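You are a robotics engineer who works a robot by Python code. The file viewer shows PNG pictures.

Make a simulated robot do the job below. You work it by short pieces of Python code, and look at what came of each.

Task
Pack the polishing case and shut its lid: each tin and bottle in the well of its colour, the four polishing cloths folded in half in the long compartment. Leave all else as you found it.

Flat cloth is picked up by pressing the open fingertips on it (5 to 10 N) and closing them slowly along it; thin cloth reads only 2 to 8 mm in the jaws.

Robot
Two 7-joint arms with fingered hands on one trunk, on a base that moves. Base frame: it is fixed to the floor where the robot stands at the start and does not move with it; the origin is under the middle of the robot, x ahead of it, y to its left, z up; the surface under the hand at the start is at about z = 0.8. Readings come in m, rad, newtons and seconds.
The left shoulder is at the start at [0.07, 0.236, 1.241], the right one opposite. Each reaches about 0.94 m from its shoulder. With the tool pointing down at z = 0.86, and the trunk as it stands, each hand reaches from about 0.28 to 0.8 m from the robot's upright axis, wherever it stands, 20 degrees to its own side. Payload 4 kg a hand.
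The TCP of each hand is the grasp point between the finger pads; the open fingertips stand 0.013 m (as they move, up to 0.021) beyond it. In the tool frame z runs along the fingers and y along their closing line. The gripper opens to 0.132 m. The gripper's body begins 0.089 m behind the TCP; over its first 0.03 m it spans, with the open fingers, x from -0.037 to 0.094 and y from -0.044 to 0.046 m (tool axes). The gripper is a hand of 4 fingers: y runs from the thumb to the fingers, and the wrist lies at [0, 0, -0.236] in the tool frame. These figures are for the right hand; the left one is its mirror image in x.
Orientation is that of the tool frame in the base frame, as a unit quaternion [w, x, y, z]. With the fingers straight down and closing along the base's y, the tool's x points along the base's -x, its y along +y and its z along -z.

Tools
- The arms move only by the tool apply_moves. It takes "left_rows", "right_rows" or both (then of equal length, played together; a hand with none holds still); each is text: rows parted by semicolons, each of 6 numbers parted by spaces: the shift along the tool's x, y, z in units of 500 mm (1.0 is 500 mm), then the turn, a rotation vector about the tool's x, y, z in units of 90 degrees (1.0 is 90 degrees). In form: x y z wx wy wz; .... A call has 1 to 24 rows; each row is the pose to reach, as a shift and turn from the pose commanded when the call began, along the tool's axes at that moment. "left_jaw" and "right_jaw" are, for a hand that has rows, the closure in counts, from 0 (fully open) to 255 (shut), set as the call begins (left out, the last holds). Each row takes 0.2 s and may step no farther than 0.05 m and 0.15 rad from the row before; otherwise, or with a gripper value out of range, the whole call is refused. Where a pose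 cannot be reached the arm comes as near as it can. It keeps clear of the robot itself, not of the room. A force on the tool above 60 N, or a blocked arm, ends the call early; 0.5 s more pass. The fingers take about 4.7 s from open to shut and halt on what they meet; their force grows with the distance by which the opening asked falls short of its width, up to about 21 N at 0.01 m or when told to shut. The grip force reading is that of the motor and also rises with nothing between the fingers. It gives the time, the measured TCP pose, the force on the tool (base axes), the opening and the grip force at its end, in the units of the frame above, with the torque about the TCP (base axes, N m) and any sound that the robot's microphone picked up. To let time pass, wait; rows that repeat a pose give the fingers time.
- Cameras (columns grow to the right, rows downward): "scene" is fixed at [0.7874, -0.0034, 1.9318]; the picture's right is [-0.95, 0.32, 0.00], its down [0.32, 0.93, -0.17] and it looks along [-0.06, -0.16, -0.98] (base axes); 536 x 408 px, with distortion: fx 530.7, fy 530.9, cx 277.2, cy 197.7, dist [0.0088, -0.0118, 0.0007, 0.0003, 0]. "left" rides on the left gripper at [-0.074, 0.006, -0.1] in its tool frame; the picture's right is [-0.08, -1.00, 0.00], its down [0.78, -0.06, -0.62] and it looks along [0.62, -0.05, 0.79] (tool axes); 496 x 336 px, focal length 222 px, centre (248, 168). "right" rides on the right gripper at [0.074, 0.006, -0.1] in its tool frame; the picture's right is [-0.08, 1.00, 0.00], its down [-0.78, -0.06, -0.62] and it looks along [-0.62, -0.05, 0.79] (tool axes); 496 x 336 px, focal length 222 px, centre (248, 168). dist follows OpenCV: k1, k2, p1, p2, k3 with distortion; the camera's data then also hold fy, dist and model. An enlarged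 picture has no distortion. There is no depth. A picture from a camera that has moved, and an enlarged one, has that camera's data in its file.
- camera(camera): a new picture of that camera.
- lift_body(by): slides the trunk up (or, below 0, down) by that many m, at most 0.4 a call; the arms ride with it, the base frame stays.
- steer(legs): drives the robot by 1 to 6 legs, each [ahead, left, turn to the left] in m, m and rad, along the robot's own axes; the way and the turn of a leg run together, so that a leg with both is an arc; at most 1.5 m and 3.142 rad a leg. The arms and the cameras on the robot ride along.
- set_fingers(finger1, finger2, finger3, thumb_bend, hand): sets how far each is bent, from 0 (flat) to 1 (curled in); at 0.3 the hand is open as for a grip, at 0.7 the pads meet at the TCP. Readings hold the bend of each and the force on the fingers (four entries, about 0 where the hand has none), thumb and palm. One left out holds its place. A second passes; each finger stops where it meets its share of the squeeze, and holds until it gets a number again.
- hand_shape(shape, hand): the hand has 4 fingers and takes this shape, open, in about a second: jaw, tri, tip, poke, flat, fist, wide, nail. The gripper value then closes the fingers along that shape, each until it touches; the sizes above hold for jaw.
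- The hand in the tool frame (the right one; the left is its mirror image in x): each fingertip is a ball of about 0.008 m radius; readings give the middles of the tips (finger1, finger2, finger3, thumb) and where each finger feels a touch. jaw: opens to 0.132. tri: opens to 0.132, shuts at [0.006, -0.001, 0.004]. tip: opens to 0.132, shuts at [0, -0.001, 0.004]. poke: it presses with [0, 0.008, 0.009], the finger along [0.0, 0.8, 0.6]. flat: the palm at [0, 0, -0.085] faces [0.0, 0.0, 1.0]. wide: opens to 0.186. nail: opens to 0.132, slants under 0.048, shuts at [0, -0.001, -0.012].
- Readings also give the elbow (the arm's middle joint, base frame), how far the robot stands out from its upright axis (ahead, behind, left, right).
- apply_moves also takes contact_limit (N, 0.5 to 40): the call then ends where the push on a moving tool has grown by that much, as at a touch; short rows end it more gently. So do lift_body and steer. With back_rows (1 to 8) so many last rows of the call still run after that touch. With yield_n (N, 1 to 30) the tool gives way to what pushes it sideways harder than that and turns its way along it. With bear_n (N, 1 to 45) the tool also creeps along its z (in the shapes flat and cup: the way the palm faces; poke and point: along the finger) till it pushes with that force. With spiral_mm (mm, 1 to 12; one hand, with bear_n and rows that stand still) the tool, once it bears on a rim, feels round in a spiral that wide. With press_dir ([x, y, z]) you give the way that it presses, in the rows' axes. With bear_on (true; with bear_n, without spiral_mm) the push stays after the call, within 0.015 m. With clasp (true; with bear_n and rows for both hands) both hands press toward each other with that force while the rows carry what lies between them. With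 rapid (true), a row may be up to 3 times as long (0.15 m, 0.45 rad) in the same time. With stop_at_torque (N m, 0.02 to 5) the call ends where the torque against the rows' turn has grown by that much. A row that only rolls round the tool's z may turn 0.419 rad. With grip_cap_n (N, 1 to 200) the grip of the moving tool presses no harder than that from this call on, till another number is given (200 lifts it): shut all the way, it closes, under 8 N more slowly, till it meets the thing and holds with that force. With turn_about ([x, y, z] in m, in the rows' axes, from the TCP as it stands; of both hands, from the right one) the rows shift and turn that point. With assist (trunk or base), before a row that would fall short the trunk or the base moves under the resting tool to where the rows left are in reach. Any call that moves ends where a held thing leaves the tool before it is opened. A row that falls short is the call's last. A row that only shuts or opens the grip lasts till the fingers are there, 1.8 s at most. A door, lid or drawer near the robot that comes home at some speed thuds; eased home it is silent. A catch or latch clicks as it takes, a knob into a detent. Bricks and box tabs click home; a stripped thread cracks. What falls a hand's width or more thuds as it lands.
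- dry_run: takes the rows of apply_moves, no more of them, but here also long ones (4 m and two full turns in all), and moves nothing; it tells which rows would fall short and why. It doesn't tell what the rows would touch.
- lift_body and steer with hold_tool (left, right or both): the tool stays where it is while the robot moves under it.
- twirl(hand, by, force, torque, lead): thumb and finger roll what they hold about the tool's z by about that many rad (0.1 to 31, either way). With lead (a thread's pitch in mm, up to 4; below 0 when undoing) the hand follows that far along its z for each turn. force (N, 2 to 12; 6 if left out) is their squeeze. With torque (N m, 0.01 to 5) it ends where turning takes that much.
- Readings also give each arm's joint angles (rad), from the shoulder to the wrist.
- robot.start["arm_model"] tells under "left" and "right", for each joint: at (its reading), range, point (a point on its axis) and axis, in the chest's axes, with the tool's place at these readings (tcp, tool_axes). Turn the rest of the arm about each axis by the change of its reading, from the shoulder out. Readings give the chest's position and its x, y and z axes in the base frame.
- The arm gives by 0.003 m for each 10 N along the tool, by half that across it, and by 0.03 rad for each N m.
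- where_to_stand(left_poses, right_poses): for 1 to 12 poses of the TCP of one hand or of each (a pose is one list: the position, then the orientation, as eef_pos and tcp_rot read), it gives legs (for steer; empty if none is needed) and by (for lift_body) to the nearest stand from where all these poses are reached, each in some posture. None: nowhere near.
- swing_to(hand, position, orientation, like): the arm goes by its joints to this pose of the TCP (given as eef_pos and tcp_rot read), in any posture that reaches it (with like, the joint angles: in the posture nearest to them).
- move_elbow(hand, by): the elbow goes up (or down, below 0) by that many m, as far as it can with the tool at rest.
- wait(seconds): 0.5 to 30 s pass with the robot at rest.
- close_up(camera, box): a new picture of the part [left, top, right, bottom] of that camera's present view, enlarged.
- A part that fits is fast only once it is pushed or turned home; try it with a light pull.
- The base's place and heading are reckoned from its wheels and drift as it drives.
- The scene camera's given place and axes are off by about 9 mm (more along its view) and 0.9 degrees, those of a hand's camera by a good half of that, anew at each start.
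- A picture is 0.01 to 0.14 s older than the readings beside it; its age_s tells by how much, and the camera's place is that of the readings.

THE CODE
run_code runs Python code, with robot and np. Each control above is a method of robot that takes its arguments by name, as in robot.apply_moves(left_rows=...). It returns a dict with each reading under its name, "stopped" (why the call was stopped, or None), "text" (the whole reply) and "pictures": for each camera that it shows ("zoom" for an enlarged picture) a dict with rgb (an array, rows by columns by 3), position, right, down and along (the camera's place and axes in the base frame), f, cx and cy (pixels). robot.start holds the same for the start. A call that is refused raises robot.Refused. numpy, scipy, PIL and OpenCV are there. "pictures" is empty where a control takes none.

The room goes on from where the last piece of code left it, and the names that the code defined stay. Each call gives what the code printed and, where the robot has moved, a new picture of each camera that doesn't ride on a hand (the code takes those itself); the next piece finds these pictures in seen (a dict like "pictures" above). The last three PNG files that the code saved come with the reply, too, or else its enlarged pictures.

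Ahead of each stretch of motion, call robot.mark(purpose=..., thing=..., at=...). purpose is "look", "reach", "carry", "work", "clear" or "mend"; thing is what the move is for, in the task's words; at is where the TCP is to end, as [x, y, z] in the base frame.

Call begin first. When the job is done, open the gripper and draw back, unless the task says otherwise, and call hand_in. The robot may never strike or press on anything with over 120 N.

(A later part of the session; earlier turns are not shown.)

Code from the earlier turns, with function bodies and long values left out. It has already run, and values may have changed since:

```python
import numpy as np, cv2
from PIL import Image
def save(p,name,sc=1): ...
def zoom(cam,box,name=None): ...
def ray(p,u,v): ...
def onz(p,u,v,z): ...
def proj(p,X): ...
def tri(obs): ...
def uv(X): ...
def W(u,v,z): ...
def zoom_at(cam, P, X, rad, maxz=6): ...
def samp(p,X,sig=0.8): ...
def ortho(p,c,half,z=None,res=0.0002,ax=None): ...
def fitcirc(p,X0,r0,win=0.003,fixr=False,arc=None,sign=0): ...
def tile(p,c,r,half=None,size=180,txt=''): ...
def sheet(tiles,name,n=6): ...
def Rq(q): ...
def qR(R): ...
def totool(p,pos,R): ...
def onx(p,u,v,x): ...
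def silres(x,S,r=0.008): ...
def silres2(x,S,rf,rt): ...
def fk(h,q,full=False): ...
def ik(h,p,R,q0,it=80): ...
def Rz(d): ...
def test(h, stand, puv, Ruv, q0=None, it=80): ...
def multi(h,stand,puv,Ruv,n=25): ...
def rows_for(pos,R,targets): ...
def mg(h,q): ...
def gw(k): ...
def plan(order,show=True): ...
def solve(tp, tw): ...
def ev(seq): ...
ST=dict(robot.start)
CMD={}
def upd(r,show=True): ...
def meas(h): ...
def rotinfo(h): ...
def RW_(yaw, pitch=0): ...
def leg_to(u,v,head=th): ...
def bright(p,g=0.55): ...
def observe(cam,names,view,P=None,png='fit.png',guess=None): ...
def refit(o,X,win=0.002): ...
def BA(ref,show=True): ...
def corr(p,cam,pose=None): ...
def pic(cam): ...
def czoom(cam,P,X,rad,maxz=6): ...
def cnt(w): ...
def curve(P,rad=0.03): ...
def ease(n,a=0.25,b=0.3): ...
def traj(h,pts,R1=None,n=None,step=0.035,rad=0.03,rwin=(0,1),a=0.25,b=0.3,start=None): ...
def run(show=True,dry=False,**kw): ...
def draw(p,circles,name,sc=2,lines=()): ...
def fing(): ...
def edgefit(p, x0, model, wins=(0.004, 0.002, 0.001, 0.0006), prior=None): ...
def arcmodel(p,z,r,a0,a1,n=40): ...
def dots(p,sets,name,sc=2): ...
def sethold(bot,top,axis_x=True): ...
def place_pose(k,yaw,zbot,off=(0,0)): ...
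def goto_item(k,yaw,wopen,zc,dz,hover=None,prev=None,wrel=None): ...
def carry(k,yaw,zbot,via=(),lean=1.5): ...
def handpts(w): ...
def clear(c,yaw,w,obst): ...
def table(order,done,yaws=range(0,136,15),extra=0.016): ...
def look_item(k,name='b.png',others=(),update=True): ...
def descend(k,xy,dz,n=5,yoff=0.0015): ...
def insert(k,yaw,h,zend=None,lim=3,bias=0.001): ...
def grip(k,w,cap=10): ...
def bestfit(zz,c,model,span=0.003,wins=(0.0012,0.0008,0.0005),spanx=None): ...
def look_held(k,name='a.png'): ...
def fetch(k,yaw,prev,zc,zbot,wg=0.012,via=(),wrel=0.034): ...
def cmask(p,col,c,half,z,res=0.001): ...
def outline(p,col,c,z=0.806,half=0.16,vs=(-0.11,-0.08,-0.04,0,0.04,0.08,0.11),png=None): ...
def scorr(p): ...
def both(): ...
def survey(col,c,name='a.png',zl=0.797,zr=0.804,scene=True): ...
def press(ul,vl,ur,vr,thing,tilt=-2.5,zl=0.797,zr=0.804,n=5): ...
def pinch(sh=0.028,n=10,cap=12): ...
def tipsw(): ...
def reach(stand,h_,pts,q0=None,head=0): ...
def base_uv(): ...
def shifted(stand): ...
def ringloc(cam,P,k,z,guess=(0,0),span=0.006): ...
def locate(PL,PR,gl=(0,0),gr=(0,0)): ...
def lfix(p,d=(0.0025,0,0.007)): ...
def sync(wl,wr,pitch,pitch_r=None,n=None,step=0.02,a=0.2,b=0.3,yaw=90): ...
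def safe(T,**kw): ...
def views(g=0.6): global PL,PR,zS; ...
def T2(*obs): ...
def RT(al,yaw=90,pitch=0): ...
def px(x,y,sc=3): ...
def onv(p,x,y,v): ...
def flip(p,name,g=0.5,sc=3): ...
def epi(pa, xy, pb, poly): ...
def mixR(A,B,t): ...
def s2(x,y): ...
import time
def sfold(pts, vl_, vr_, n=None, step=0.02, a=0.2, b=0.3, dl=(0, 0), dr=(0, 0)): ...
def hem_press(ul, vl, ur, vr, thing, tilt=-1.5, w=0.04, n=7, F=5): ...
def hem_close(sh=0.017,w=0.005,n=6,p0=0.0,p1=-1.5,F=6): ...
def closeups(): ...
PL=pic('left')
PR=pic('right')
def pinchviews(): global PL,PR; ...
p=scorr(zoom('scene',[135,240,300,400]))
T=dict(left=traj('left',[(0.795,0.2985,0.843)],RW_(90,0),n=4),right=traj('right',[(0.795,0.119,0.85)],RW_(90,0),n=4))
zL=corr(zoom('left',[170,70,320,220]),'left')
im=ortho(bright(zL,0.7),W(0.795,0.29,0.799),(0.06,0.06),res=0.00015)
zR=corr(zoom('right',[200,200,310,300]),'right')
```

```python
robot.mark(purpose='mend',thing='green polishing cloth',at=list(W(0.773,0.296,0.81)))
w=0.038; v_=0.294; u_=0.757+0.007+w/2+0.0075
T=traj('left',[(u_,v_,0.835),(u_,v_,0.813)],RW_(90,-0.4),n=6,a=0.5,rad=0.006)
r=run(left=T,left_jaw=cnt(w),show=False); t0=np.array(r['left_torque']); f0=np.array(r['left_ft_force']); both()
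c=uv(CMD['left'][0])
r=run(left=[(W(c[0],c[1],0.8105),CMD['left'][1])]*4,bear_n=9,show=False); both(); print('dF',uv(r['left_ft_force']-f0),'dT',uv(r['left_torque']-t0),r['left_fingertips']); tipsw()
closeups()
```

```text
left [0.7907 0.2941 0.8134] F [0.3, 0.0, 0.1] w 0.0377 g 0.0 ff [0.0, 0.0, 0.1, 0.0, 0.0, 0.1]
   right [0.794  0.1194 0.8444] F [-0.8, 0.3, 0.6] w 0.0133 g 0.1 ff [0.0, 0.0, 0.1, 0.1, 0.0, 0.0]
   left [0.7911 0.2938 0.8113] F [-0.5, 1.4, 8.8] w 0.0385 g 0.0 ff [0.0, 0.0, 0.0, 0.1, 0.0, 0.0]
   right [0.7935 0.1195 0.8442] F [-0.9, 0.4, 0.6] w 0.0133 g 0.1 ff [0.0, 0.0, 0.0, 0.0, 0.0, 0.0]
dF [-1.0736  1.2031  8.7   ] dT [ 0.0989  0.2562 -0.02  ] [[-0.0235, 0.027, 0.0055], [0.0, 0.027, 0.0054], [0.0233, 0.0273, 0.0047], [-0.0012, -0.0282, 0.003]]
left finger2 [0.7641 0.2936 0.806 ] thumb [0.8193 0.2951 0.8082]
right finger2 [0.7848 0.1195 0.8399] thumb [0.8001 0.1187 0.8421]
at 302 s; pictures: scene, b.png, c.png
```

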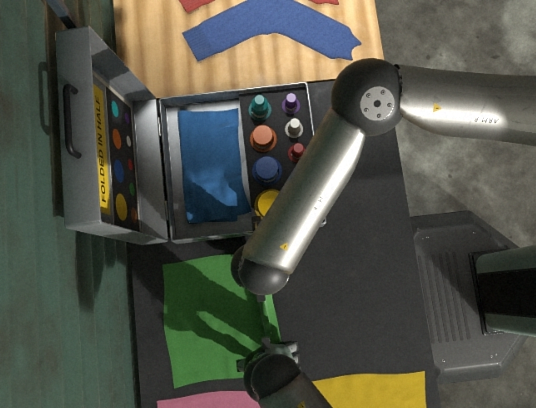

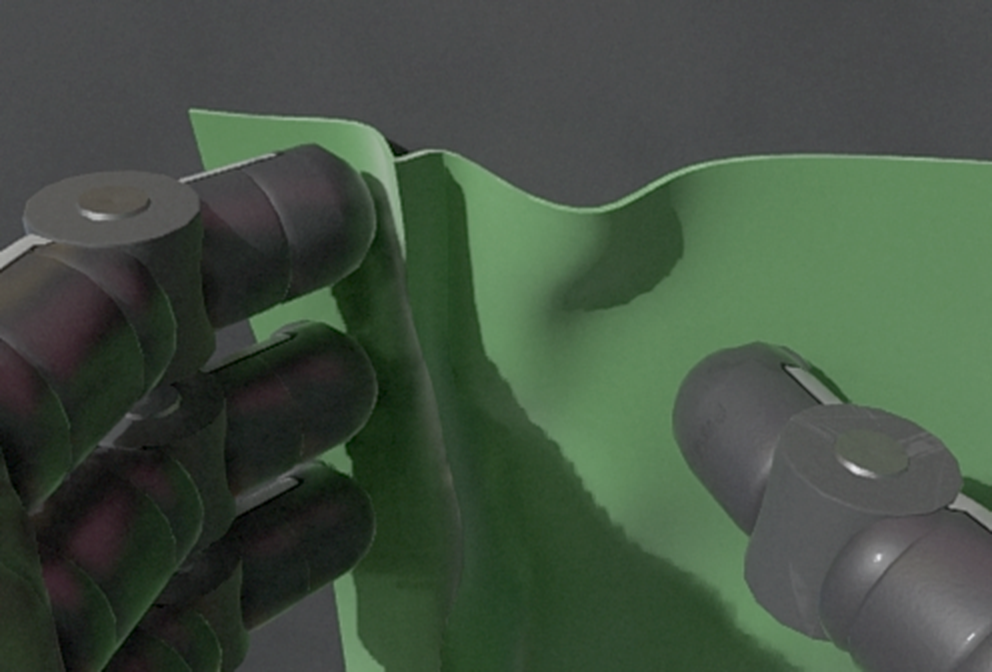

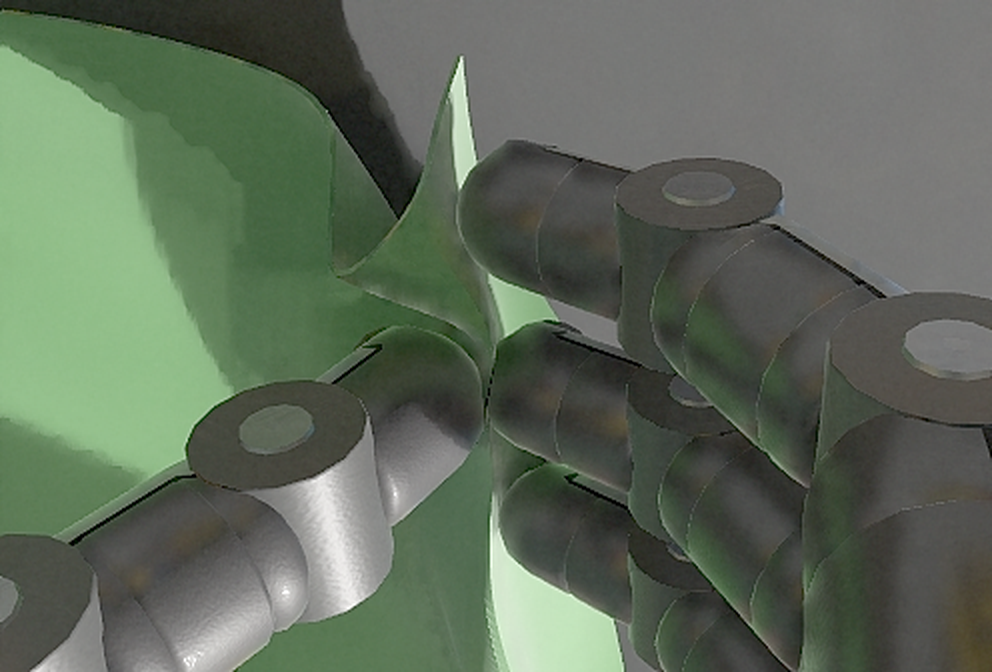

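```python
c=uv(CMD['left'][0])
r=run(left=[(W(c[0],c[1],c[2]-0.0003),RW_(90,-2.0))]*3,bear_n=9,show=False); both(); dT=uv(r['left_torque']-t0); dF=uv(r['left_ft_force']-f0); print('dF',dF,'dT',dT,'lever',dT[1]/dF[2],r['left_fingertips'])
```

```text
left [0.7919 0.2941 0.8114] F [-0.1, 1.4, 8.7] w 0.0365 g 0.2 ff [0.0, 0.1, 0.0, 0.0, 0.0, 0.0]
   right [0.7936 0.1194 0.8445] F [-0.9, 0.5, 0.6] w 0.0133 g 0.0 ff [0.0, 0.1, 0.0, 0.0, 0.0, 0.1]
dF [-0.6823  1.2862  8.6   ] dT [ 0.0027 -0.0608  0.    ] lever -0.007066043366535575 [[-0.0233, 0.0266, 0.0063], [-0.0004, 0.0273, 0.0062], [0.0231, 0.0271, 0.0059], [-0.0012, -0.0282, 0.003]]
at 303 s; pictures: scene
```

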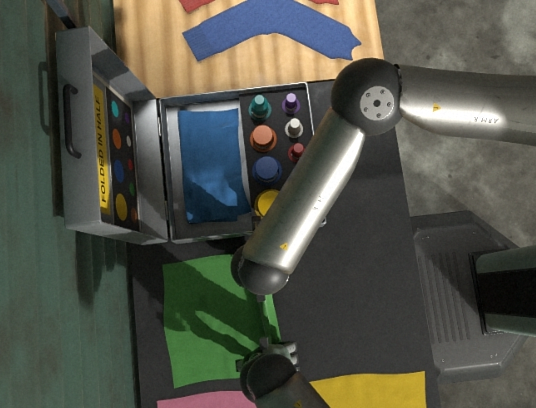

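```python
c=uv(CMD['left'][0]); n=6
T=[(W(c[0]-0.0165*min(1,(i+1)/n),c[1],c[2]-0.0014*min(1,(i+1)/n)),RW_(90,-2-3*min(1,(i+1)/n))) for i in range(n+1)]
r=run(left=T,bear_n=9,left_jaw=cnt(0.004),show=False); both(); print(r['stopped'],r['left_fingertips'],uv(r['left_torque']-t0)); tipsw()
pinchviews()
p=scorr(zoom('scene',[135,240,300,400])); im=outline(p,'green',(0.905,0.2025),vs=(-0.11,-0.09,0,0.09,0.11),png='b.png')
```

```text
left [0.7773 0.2932 0.8094] F [6.1, -1.1, 9.7] w 0.0079 g 13.8 ff [0.0, 0.0, 0.0, 0.1, 0.0, 0.0]
   right [0.7939 0.1193 0.8446] F [-0.9, 0.6, 0.7] w 0.0133 g 0.0 ff [0.1, 0.0, 0.1, 0.0, 0.1, 0.0]
None [[-0.0229, 0.0027, 0.002], [-0.0003, 0.0109, 0.0036], [0.0236, 0.0028, 0.0021], [-0.0003, -0.0068, -0.0012]] [-0.0454  0.021  -0.01  ]
left finger2 [0.7662 0.2934 0.8067] thumb [0.7842 0.2936 0.8101]
right finger2 [0.7851 0.1192 0.8403] thumb [0.8004 0.1184 0.8425]
  v=0.092 u 0.8560..0.9420 mid 0.8990 len 0.086
  v=0.112 u 0.8580..0.9940 mid 0.9260 len 0.136
  v=0.202 u 0.7700..0.9850 mid 0.8775 len 0.215
  v=0.292 u 0.8280..0.9660 mid 0.8970 len 0.138
  v=0.312 u 0.8530..0.9620 mid 0.9075 len 0.109
  u=0.825 v 0.1545..0.2775 mid 0.2160
  u=0.905 v 0.0845..0.3355 mid 0.2100
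  u=0.985 v 0.1015..0.2245 mid 0.1630
at 305 s; pictures: scene, a.png, b.png
```

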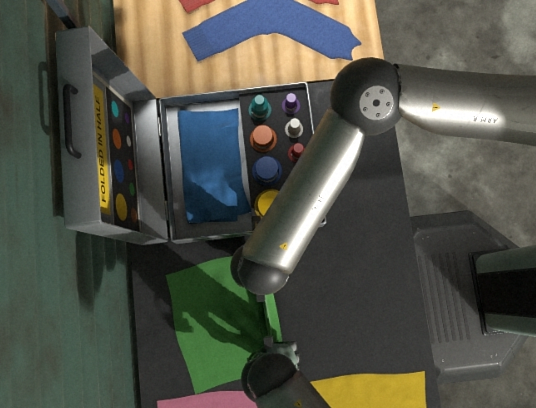

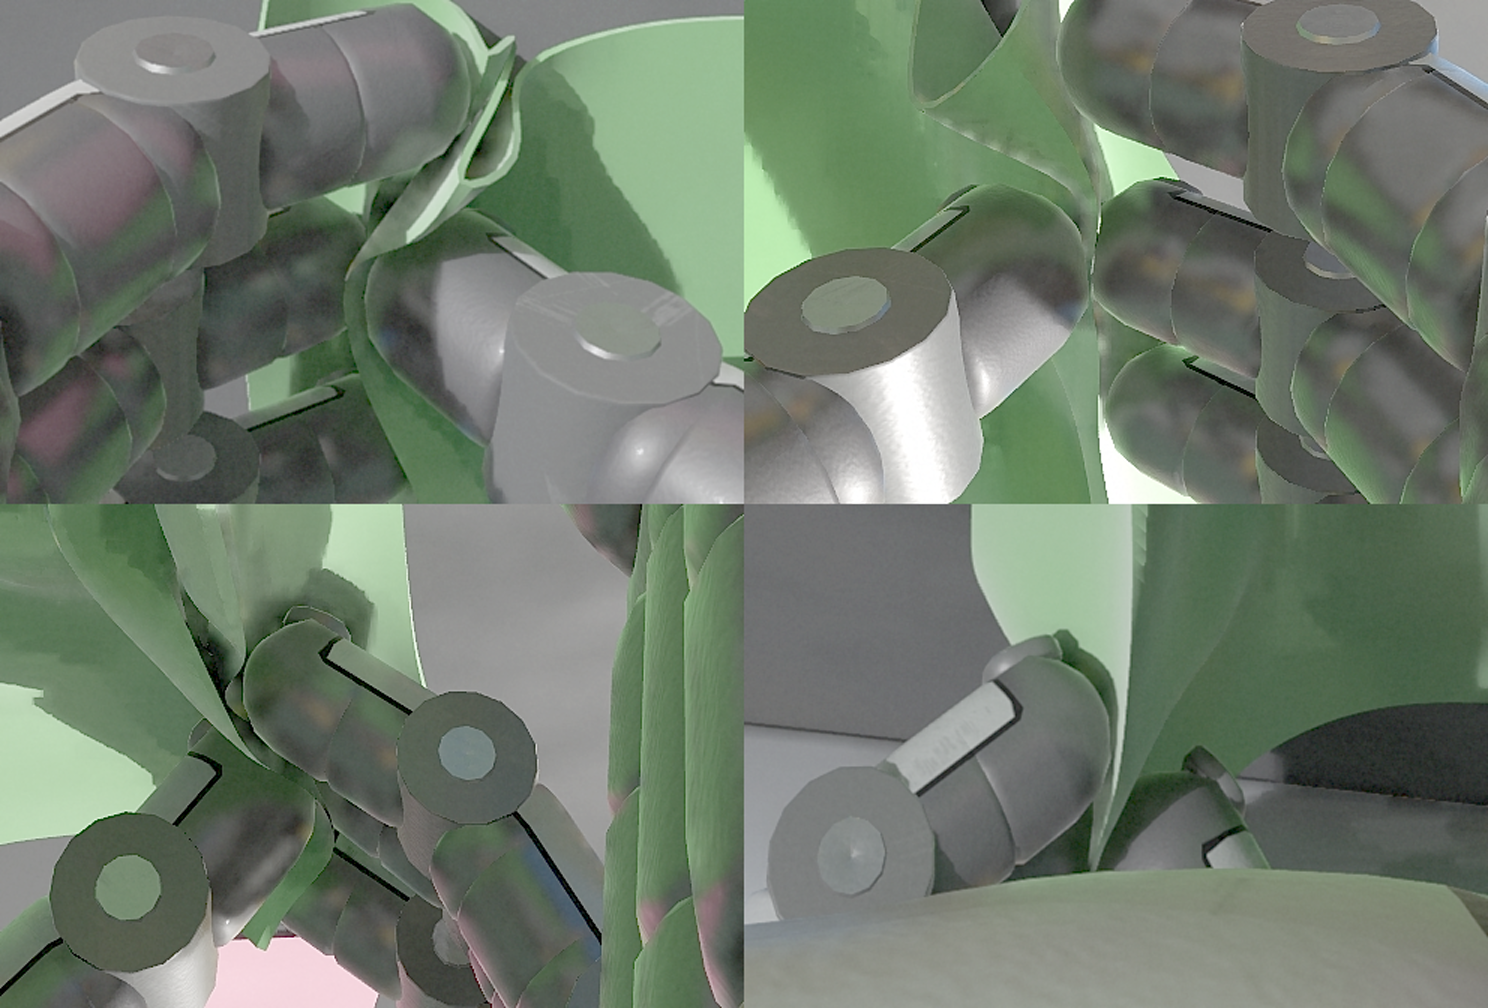

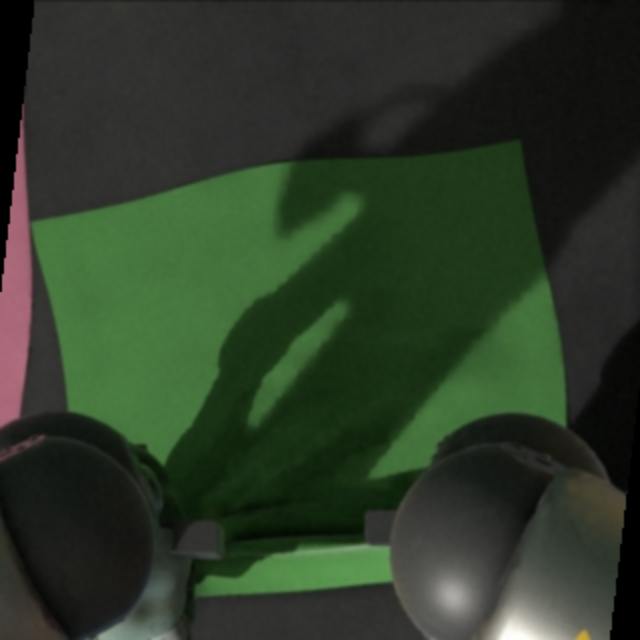

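```python
robot.mark(purpose='carry',thing='green polishing cloth',at=list(W(0.92,0.12,1.10)))
r=upd(robot.set_fingers(finger1=0.67,finger2=0.76,finger3=0.67,thumb_bend=0.75,hand='left'),False); print(r['left_bend'],r['left_fingertips'],r['stopped'])
CMD['left']=(meas('left')[0],CMD['left'][1]); CMD['right']=(meas('right')[0],CMD['right'][1])
T=sync([(0.785,0.2945,0.835),(0.83,0.295,0.92),(0.89,0.295,1.01),(0.919,0.295,1.073)],[(0.797,0.12,0.86),(0.835,0.12,0.947),(0.891,0.12,1.037),(0.92,0.12,1.10)],[0,3,9,13],step=0.03,a=0.3,b=0.35)
print(len(T['left'])); safe(T)
PL=pic('left'); PR=pic('right'); save(bright(PL,0.7),'b.png',2); save(bright(PR,0.6),'c.png',2)
```

```text
[0.69, 0.69, 0.68, 0.72] [[-0.0233, 0.0117, 0.0039], [-0.0006, 0.0107, 0.0053], [0.0234, 0.0127, 0.0052], [0.0002, -0.0058, -0.0002]] None
15
   left [0.915  0.2984 1.0675] F [0.2, 0.4, -0.4] w 0.0143 g 0.1 ff [0.1, 0.0, 0.0, 0.0, 0.1, 0.0]
   right [0.9212 0.1222 1.0992] F [-1.0, 0.6, 0.7] w 0.0133 g 0.0 ff [0.0, 0.0, 0.0, 0.1, 0.1, 0.0]
None 310.4
at 311 s; pictures: scene, b.png, c.png
```

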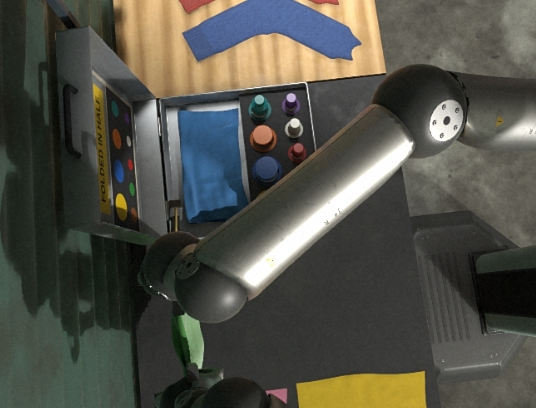

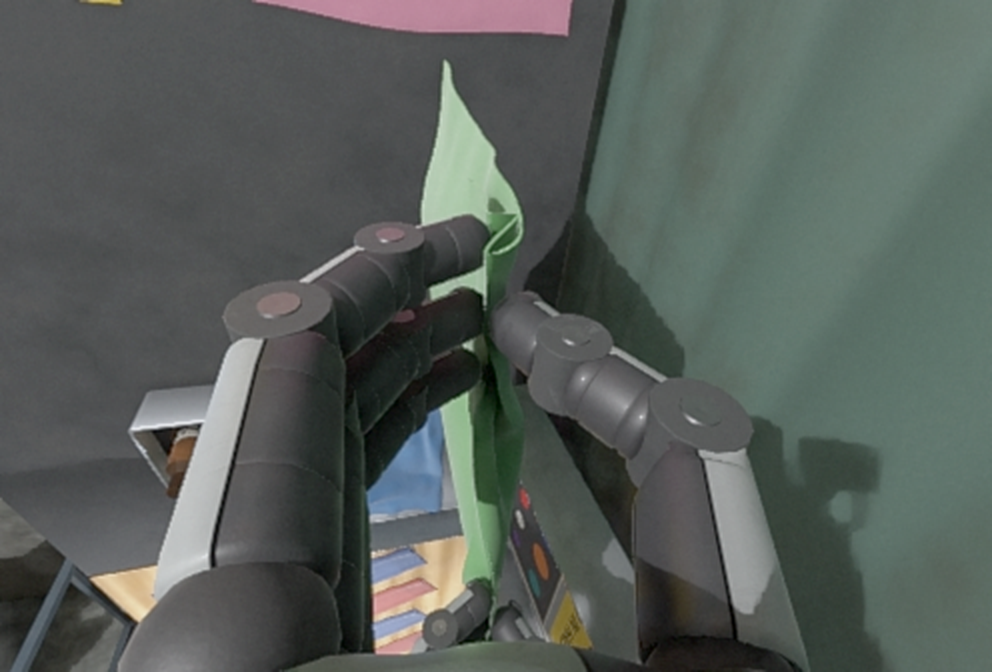

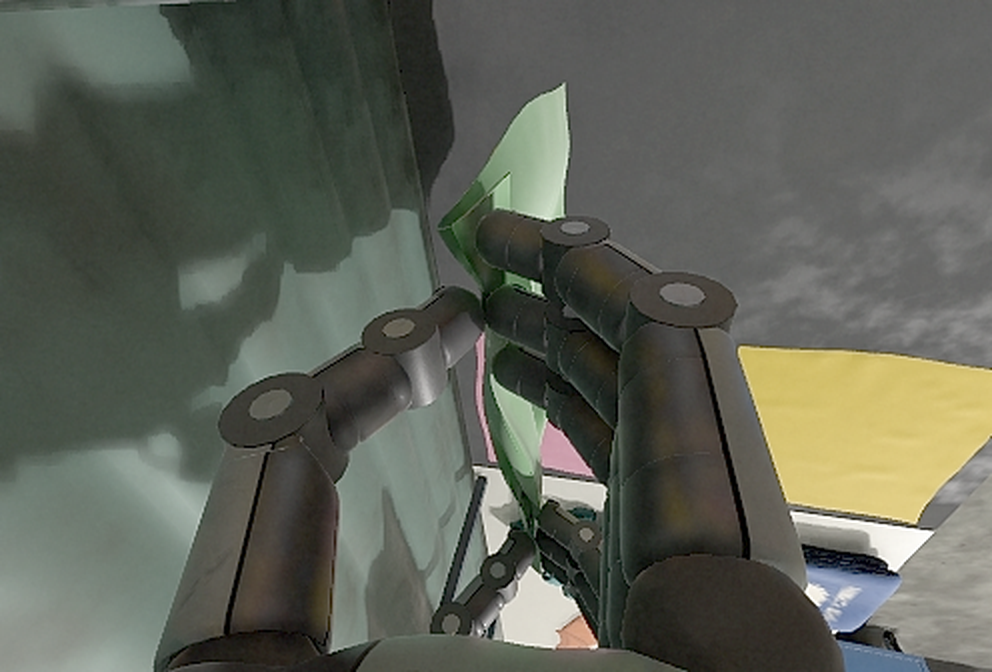

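```python
a=uv(onz(lfix(PL),*s2(446,60),0.885)); b=uv(onz(PR,*s2(564,83),0.885)); print(a,b)
cv_=(a[1]+b[1])/2; bu,bv=base_uv(); lg=leg_to(0.202,bv+(-0.116-cv_)); print(cv_,lg)
robot.mark(purpose='carry',thing='green polishing cloth',at=list(W(0.92,-0.205,1.10)))
r=upd(robot.steer(legs=[lg]),False); print(r['stopped'],r['clock'],base_uv(),r['robot x, y, heading']); both()
for h_ in('left','right'): CMD[h_]=meas(h_)
time.sleep(2)
PL=pic('left'); PR=pic('right'); print(locate(PL,PR)); save(bright(PL,0.7),'b.png',2); save(bright(PR,0.6),'c.png',2)
zS=scorr(zoom('scene',[140,90,280,245])); save(bright(zS,0.65),'a.png',2)
```

```text
[0.9275 0.3405 0.885 ] [0.9181 0.0925 0.885 ]
0.21652067470891456 [-0.0034358877953242026, -0.3325093962641165, -0.009439510239319548]
None 313.4 [ 0.1985 -0.1013] [0.1731, -0.1404, -0.22]
   left [ 0.9092 -0.0437  1.0676] F [0.4, 0.2, -0.1] w 0.0143 g 0.0 ff [0.0, 0.1, 0.0, 0.1, 0.0, 0.0]
   right [ 0.9145 -0.2197  1.0994] F [-1.2, 0.5, 0.7] w 0.0133 g 0.1 ff [0.1, 0.0, 0.1, 0.1, 0.0, 0.0]
right teal [-0.0037  0.0019] 1.0
right purple [-0.0044  0.0021] 1.0
left yellow [-0.0036  0.0011] 0.63
{'right': array([-0.004,  0.002]), 'left': array([-0.0036,  0.0011])}
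at 314 s; pictures: scene, b.png, c.png, a.png
```

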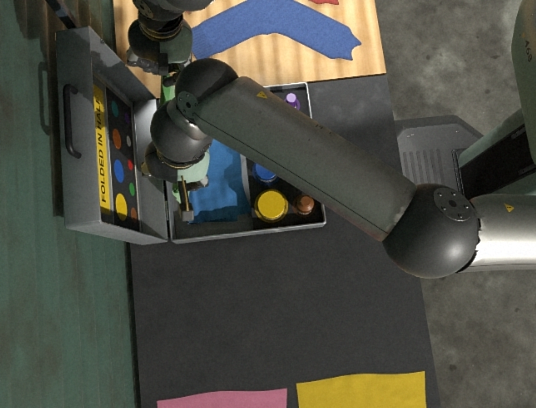

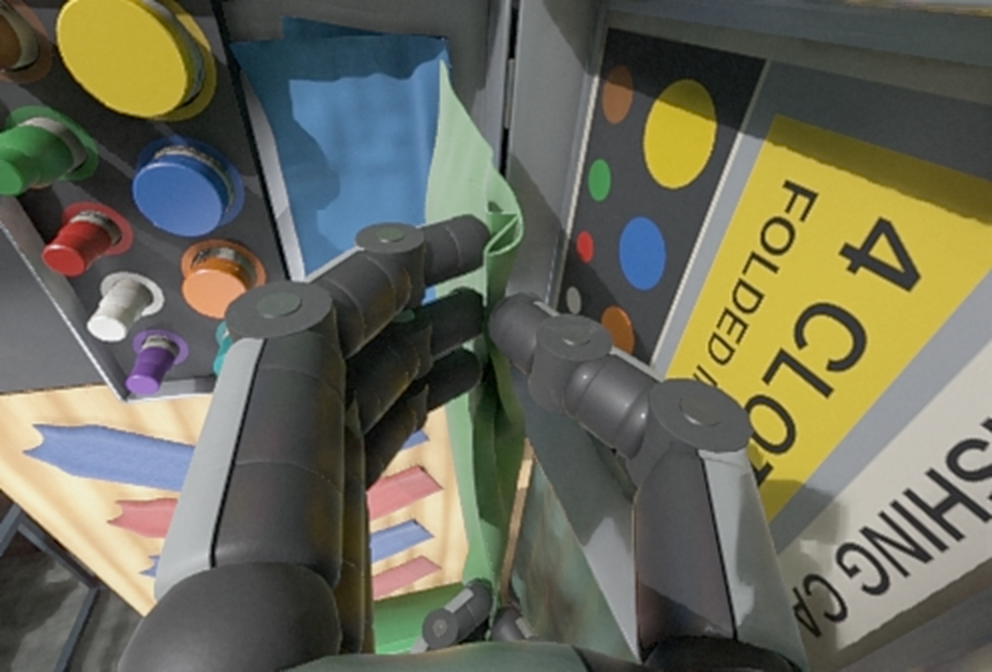

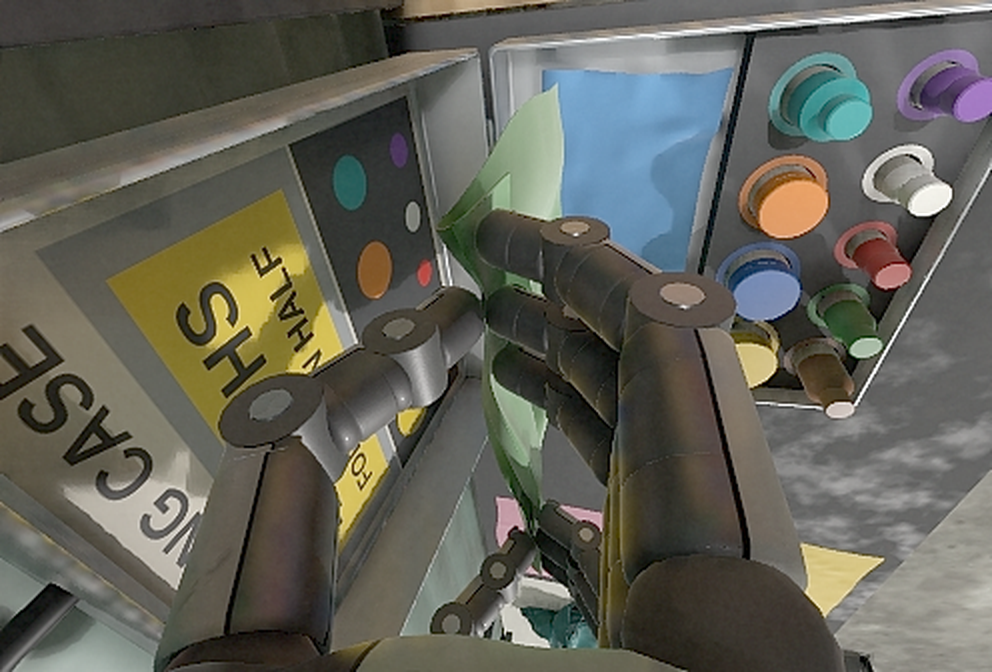

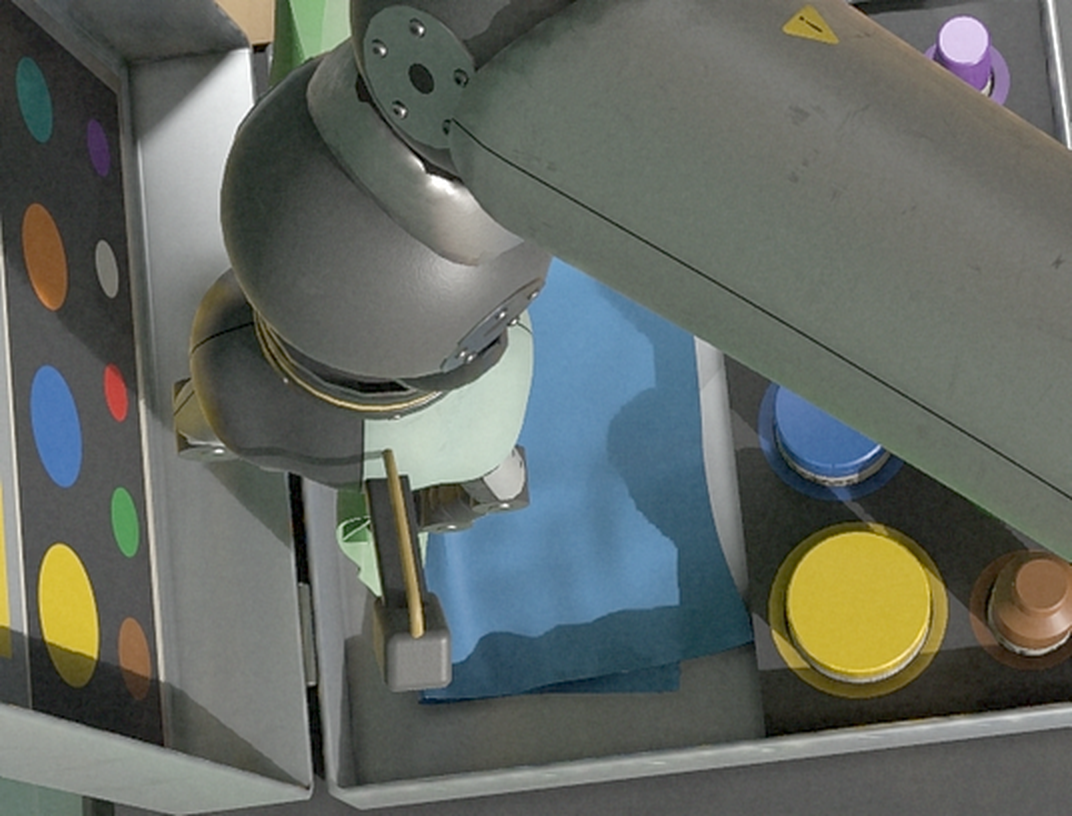

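```python
a=uv(onz(lfix(PL),*s2(443,62),0.88)); b=uv(onz(PR,*s2(557,83),0.88)); print(a,b)
dv=-0.114-(a[1]+b[1])/2; vl_=uv(CMD['left'][0])[1]+dv; vr_=uv(CMD['right'][0])[1]+dv; print(dv,vl_,vr_)
robot.mark(purpose='work',thing='green polishing cloth',at=list(W(0.816,vr_,0.916)))
T=sfold([(0.935,1.062,16),(0.936,1.043,16),(0.930,1.025,15),(0.908,1.005,12),(0.868,0.967,6),(0.816,0.916,0)],vl_,vr_,step=0.018,dl=(-0.003,-0.02))
print(len(T['left'])); safe(T)
views(0.65)
```

```text
[ 0.9214 -0.0019  0.88  ] [ 0.9161 -0.2476  0.88  ]
0.010755434540596936 -0.03297530905170745 -0.20891890059048027
18
   left [ 0.8121 -0.0317  0.889 ] F [0.2, 0.5, -0.3] w 0.0143 g 0.0 ff [0.1, 0.0, 0.1, 0.0, 0.0, 0.0]
   right [ 0.8155 -0.2077  0.9159] F [-1.0, 0.5, 0.7] w 0.0133 g 0.1 ff [0.0, 0.1, 0.0, 0.0, 0.0, 0.0]
None 318.4
at 319 s; pictures: scene, b.png, c.png, a.png
```

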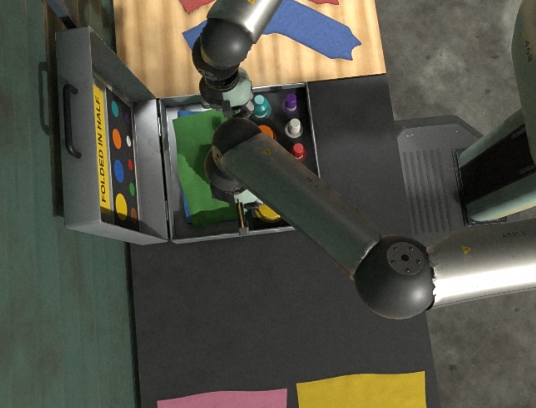

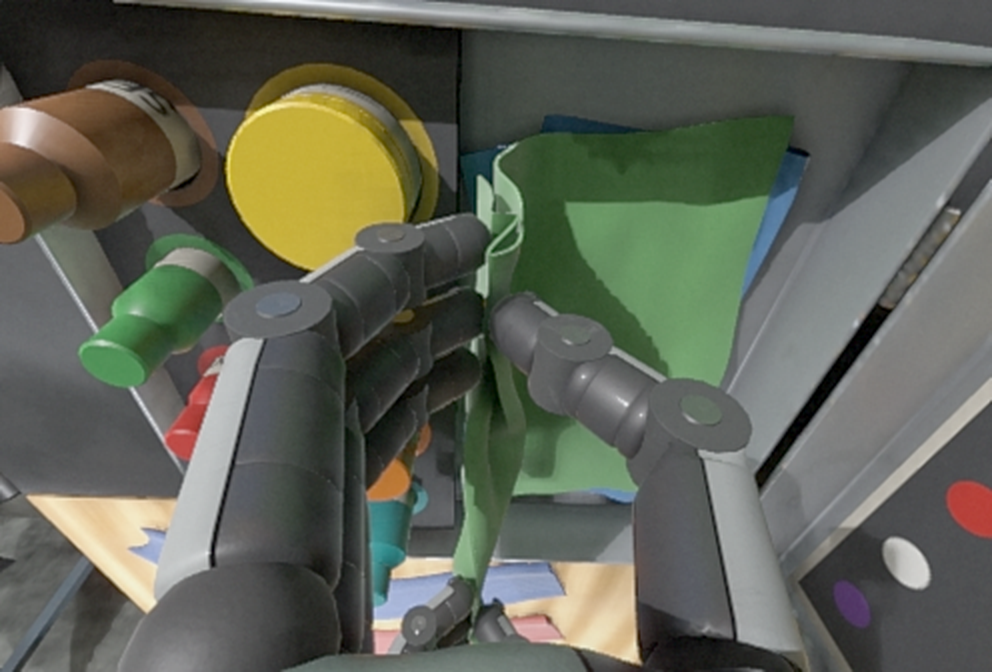

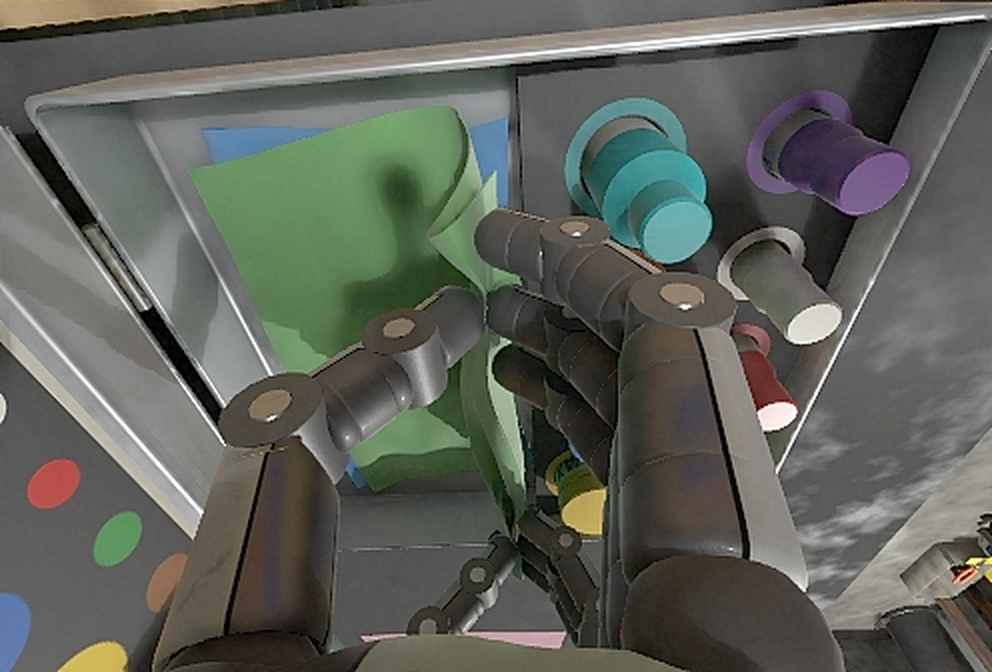

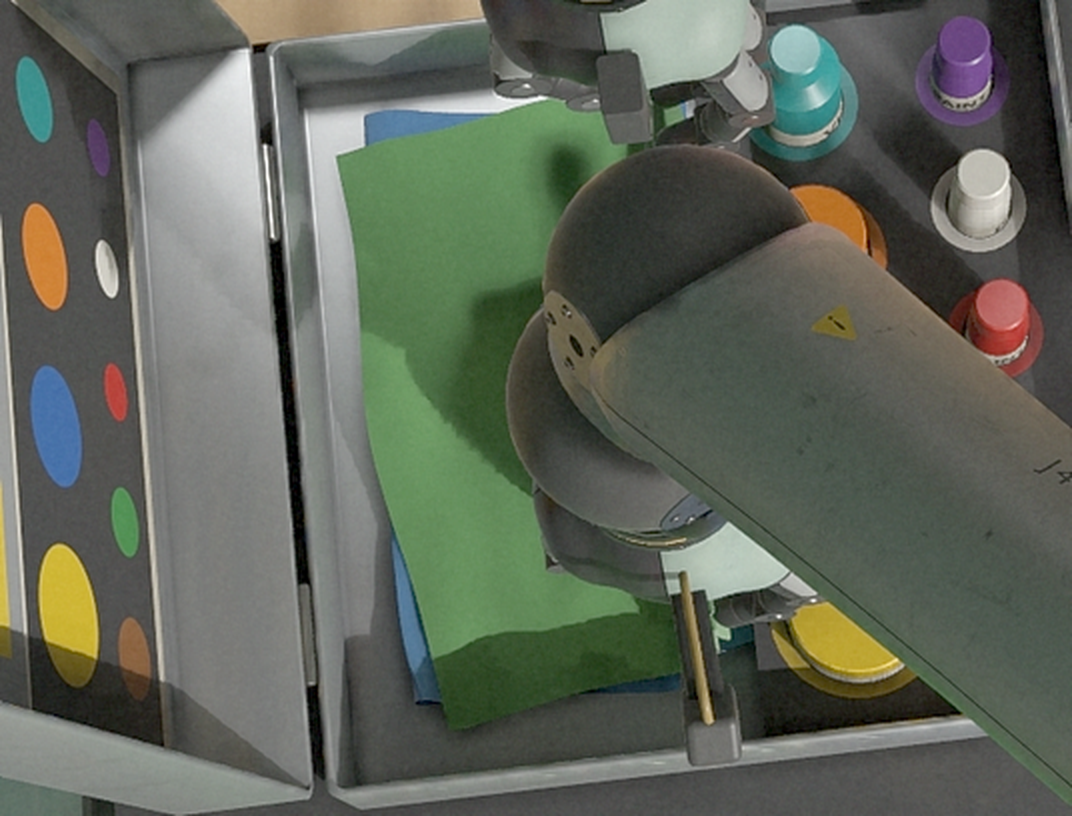

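```python
PLf=lfix(PL)
X,e=tri([(PLf,*s2(794,116)),(zS,*s2(450,729))]); print('left corner',uv(X),e,uv(onz(PLf,*s2(794,116),0.822)))
X,e=tri([(PR,*s2(190,171)),(zS,*s2(336,156))]); print('right corner',uv(X),e,uv(onz(PR,*s2(190,171),0.82)))
for xy in((700,124),(640,133),(560,132),(520,142)): print('left side',uv(onz(PLf,*s2(*xy),0.818)))
for xy in((260,152),(330,128),(400,111),(445,106)): print('right side',uv(onz(PR,*s2(*xy),0.818)))
for xy in((345,200),(360,330),(372,440),(392,530),(420,630)): print('hem',uv(onz(zS,*s2(*xy),0.82)))
pinchviews()
```

```text
left corner [0.9275 0.0133 0.8077] [0.0015, 0.0015] [0.9185 0.0171 0.822 ]
right corner [ 0.9508 -0.2309  0.8144] [0.002, 0.002] [ 0.945  -0.2313  0.82  ]
left side [0.8869 0.0112 0.818 ]
left side [0.8651 0.0065 0.818 ]
left side [0.8345 0.0046 0.818 ]
left side [ 0.8197 -0.0001  0.818 ]
right side [ 0.9116 -0.2364  0.818 ]
right side [ 0.8779 -0.2437  0.818 ]
right side [ 0.8469 -0.2479  0.818 ]
right side [ 0.828  -0.2484  0.818 ]
hem [ 0.9492 -0.211   0.82  ]
hem [ 0.9477 -0.155   0.82  ]
hem [ 0.9467 -0.1083  0.82  ]
hem [ 0.9418 -0.0701  0.82  ]
hem [ 0.9341 -0.0279  0.82  ]
at 319 s; pictures: a.png
```

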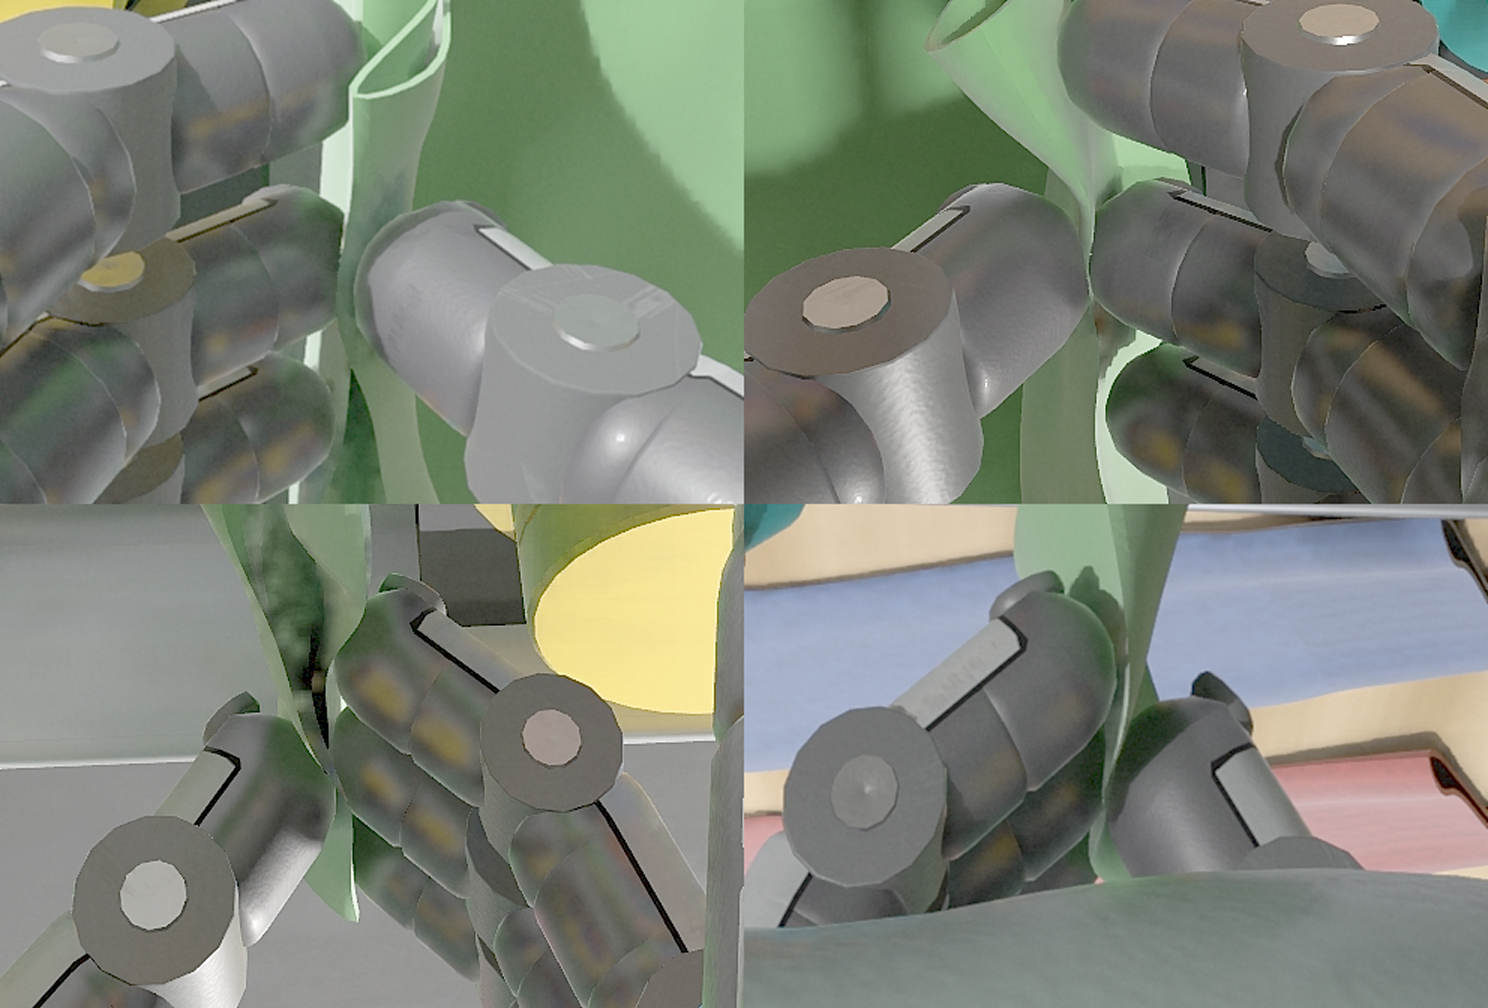

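```python
robot.mark(purpose='work',thing='green polishing cloth',at=list(W(0.881,-0.197,0.846)))
T=sync([(0.825,-0.028,0.874),(0.839,-0.024,0.854),(0.848,-0.0235,0.839)],[(0.842,-0.204,0.893),(0.867,-0.199,0.864),(0.881,-0.1965,0.846)],[1,3,5],step=0.016)
print(len(T['left'])); safe(T)
views(0.65)
```

```text
9
   left [ 0.8481 -0.0224  0.8384] F [0.5, 0.5, -0.2] w 0.0143 g 0.1 ff [0.0, 0.1, 0.1, 0.0, 0.0, 0.0]
   right [ 0.8818 -0.196   0.8464] F [-1.0, 0.4, 0.6] w 0.0133 g 0.0 ff [0.0, 0.0, 0.0, 0.1, 0.0, 0.1]
None 320.6
at 321 s; pictures: scene, b.png, c.png, a.png
```

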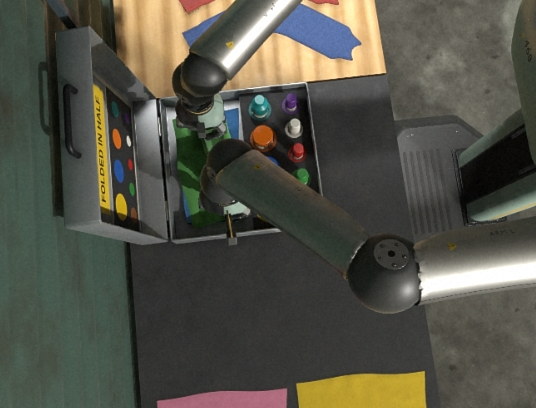

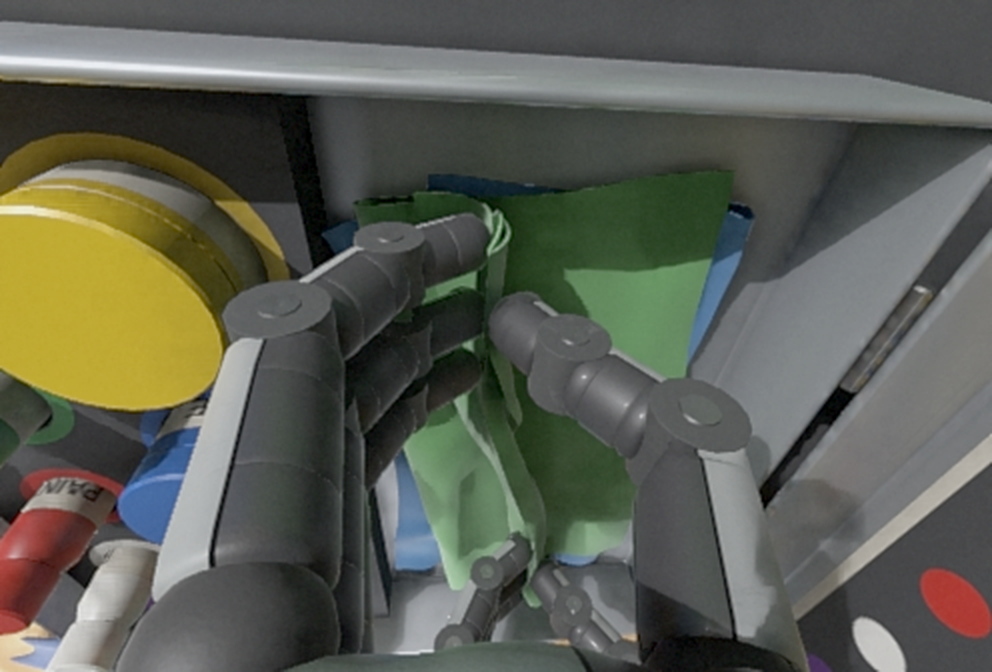

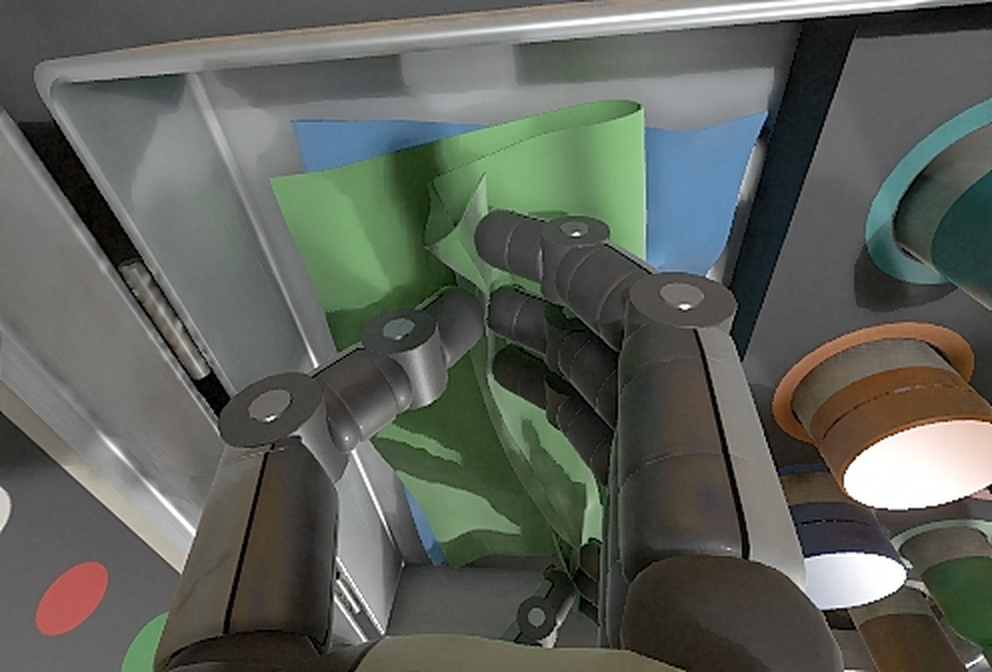

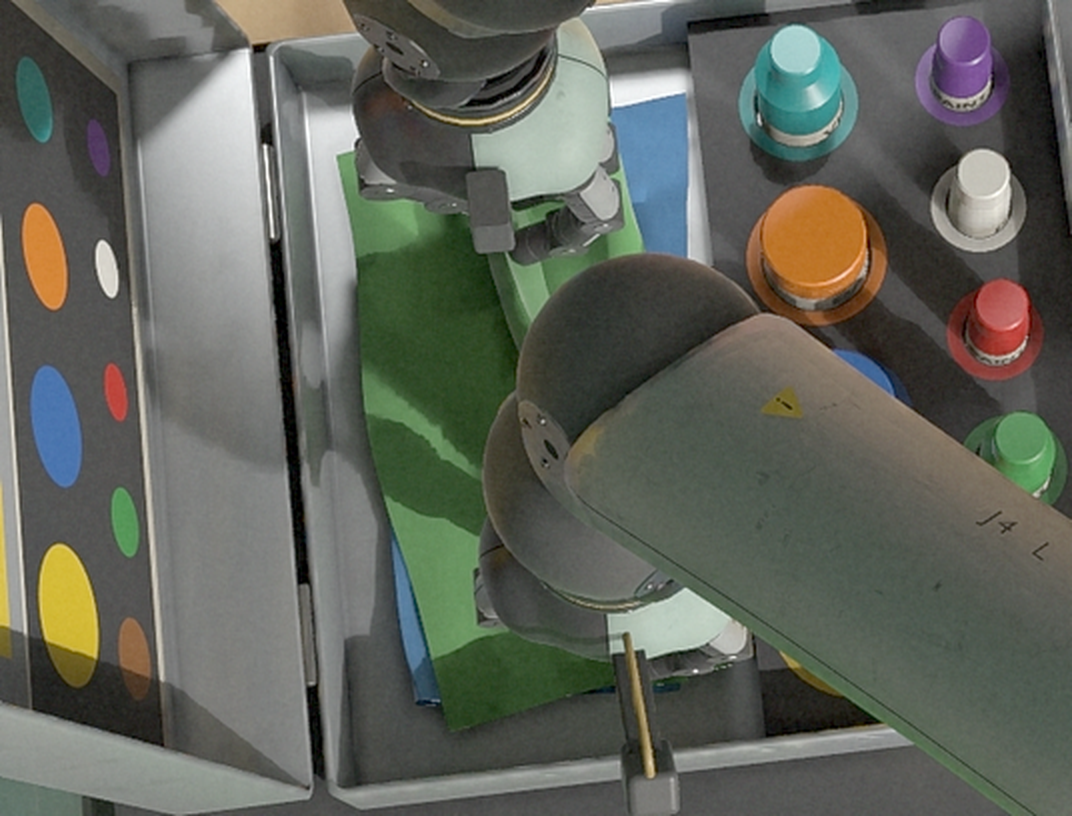

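```python
PLf=lfix(PL)
for nm,p,xy,z in(('R fold',PR,(644,106),0.823),('R corner',PR,(270,179),0.82),('R rise',PR,(432,183),0.823),('R top',PR,(427,243),0.85),('R flap tip',PR,(487,173),0.825),('L fold',PLf,(357,203),0.823),('L corner',PLf,(733,171),0.822),('L flap tip',PLf,(415,193),0.828)):
    print(nm,uv(onz(p,*s2(*xy),z)))
print(uv(onz(zS,*s2(622,170),0.823)),uv(onz(zS,*s2(645,250),0.823)))
closeups()
```

```text
R fold [ 0.8359 -0.246   0.823 ]
R corner [ 0.9448 -0.2317  0.82  ]
R rise [ 0.8936 -0.2292  0.823 ]
R top [ 0.8902 -0.2232  0.85  ]
R flap tip [ 0.877  -0.2319  0.825 ]
L fold [0.8093 0.0047 0.823 ]
L corner [0.918  0.0179 0.822 ]
L flap tip [0.8259 0.0101 0.828 ]
[ 0.8338 -0.2096  0.823 ] [ 0.8278 -0.1743  0.823 ]
at 321 s; pictures: b.png, c.png
```

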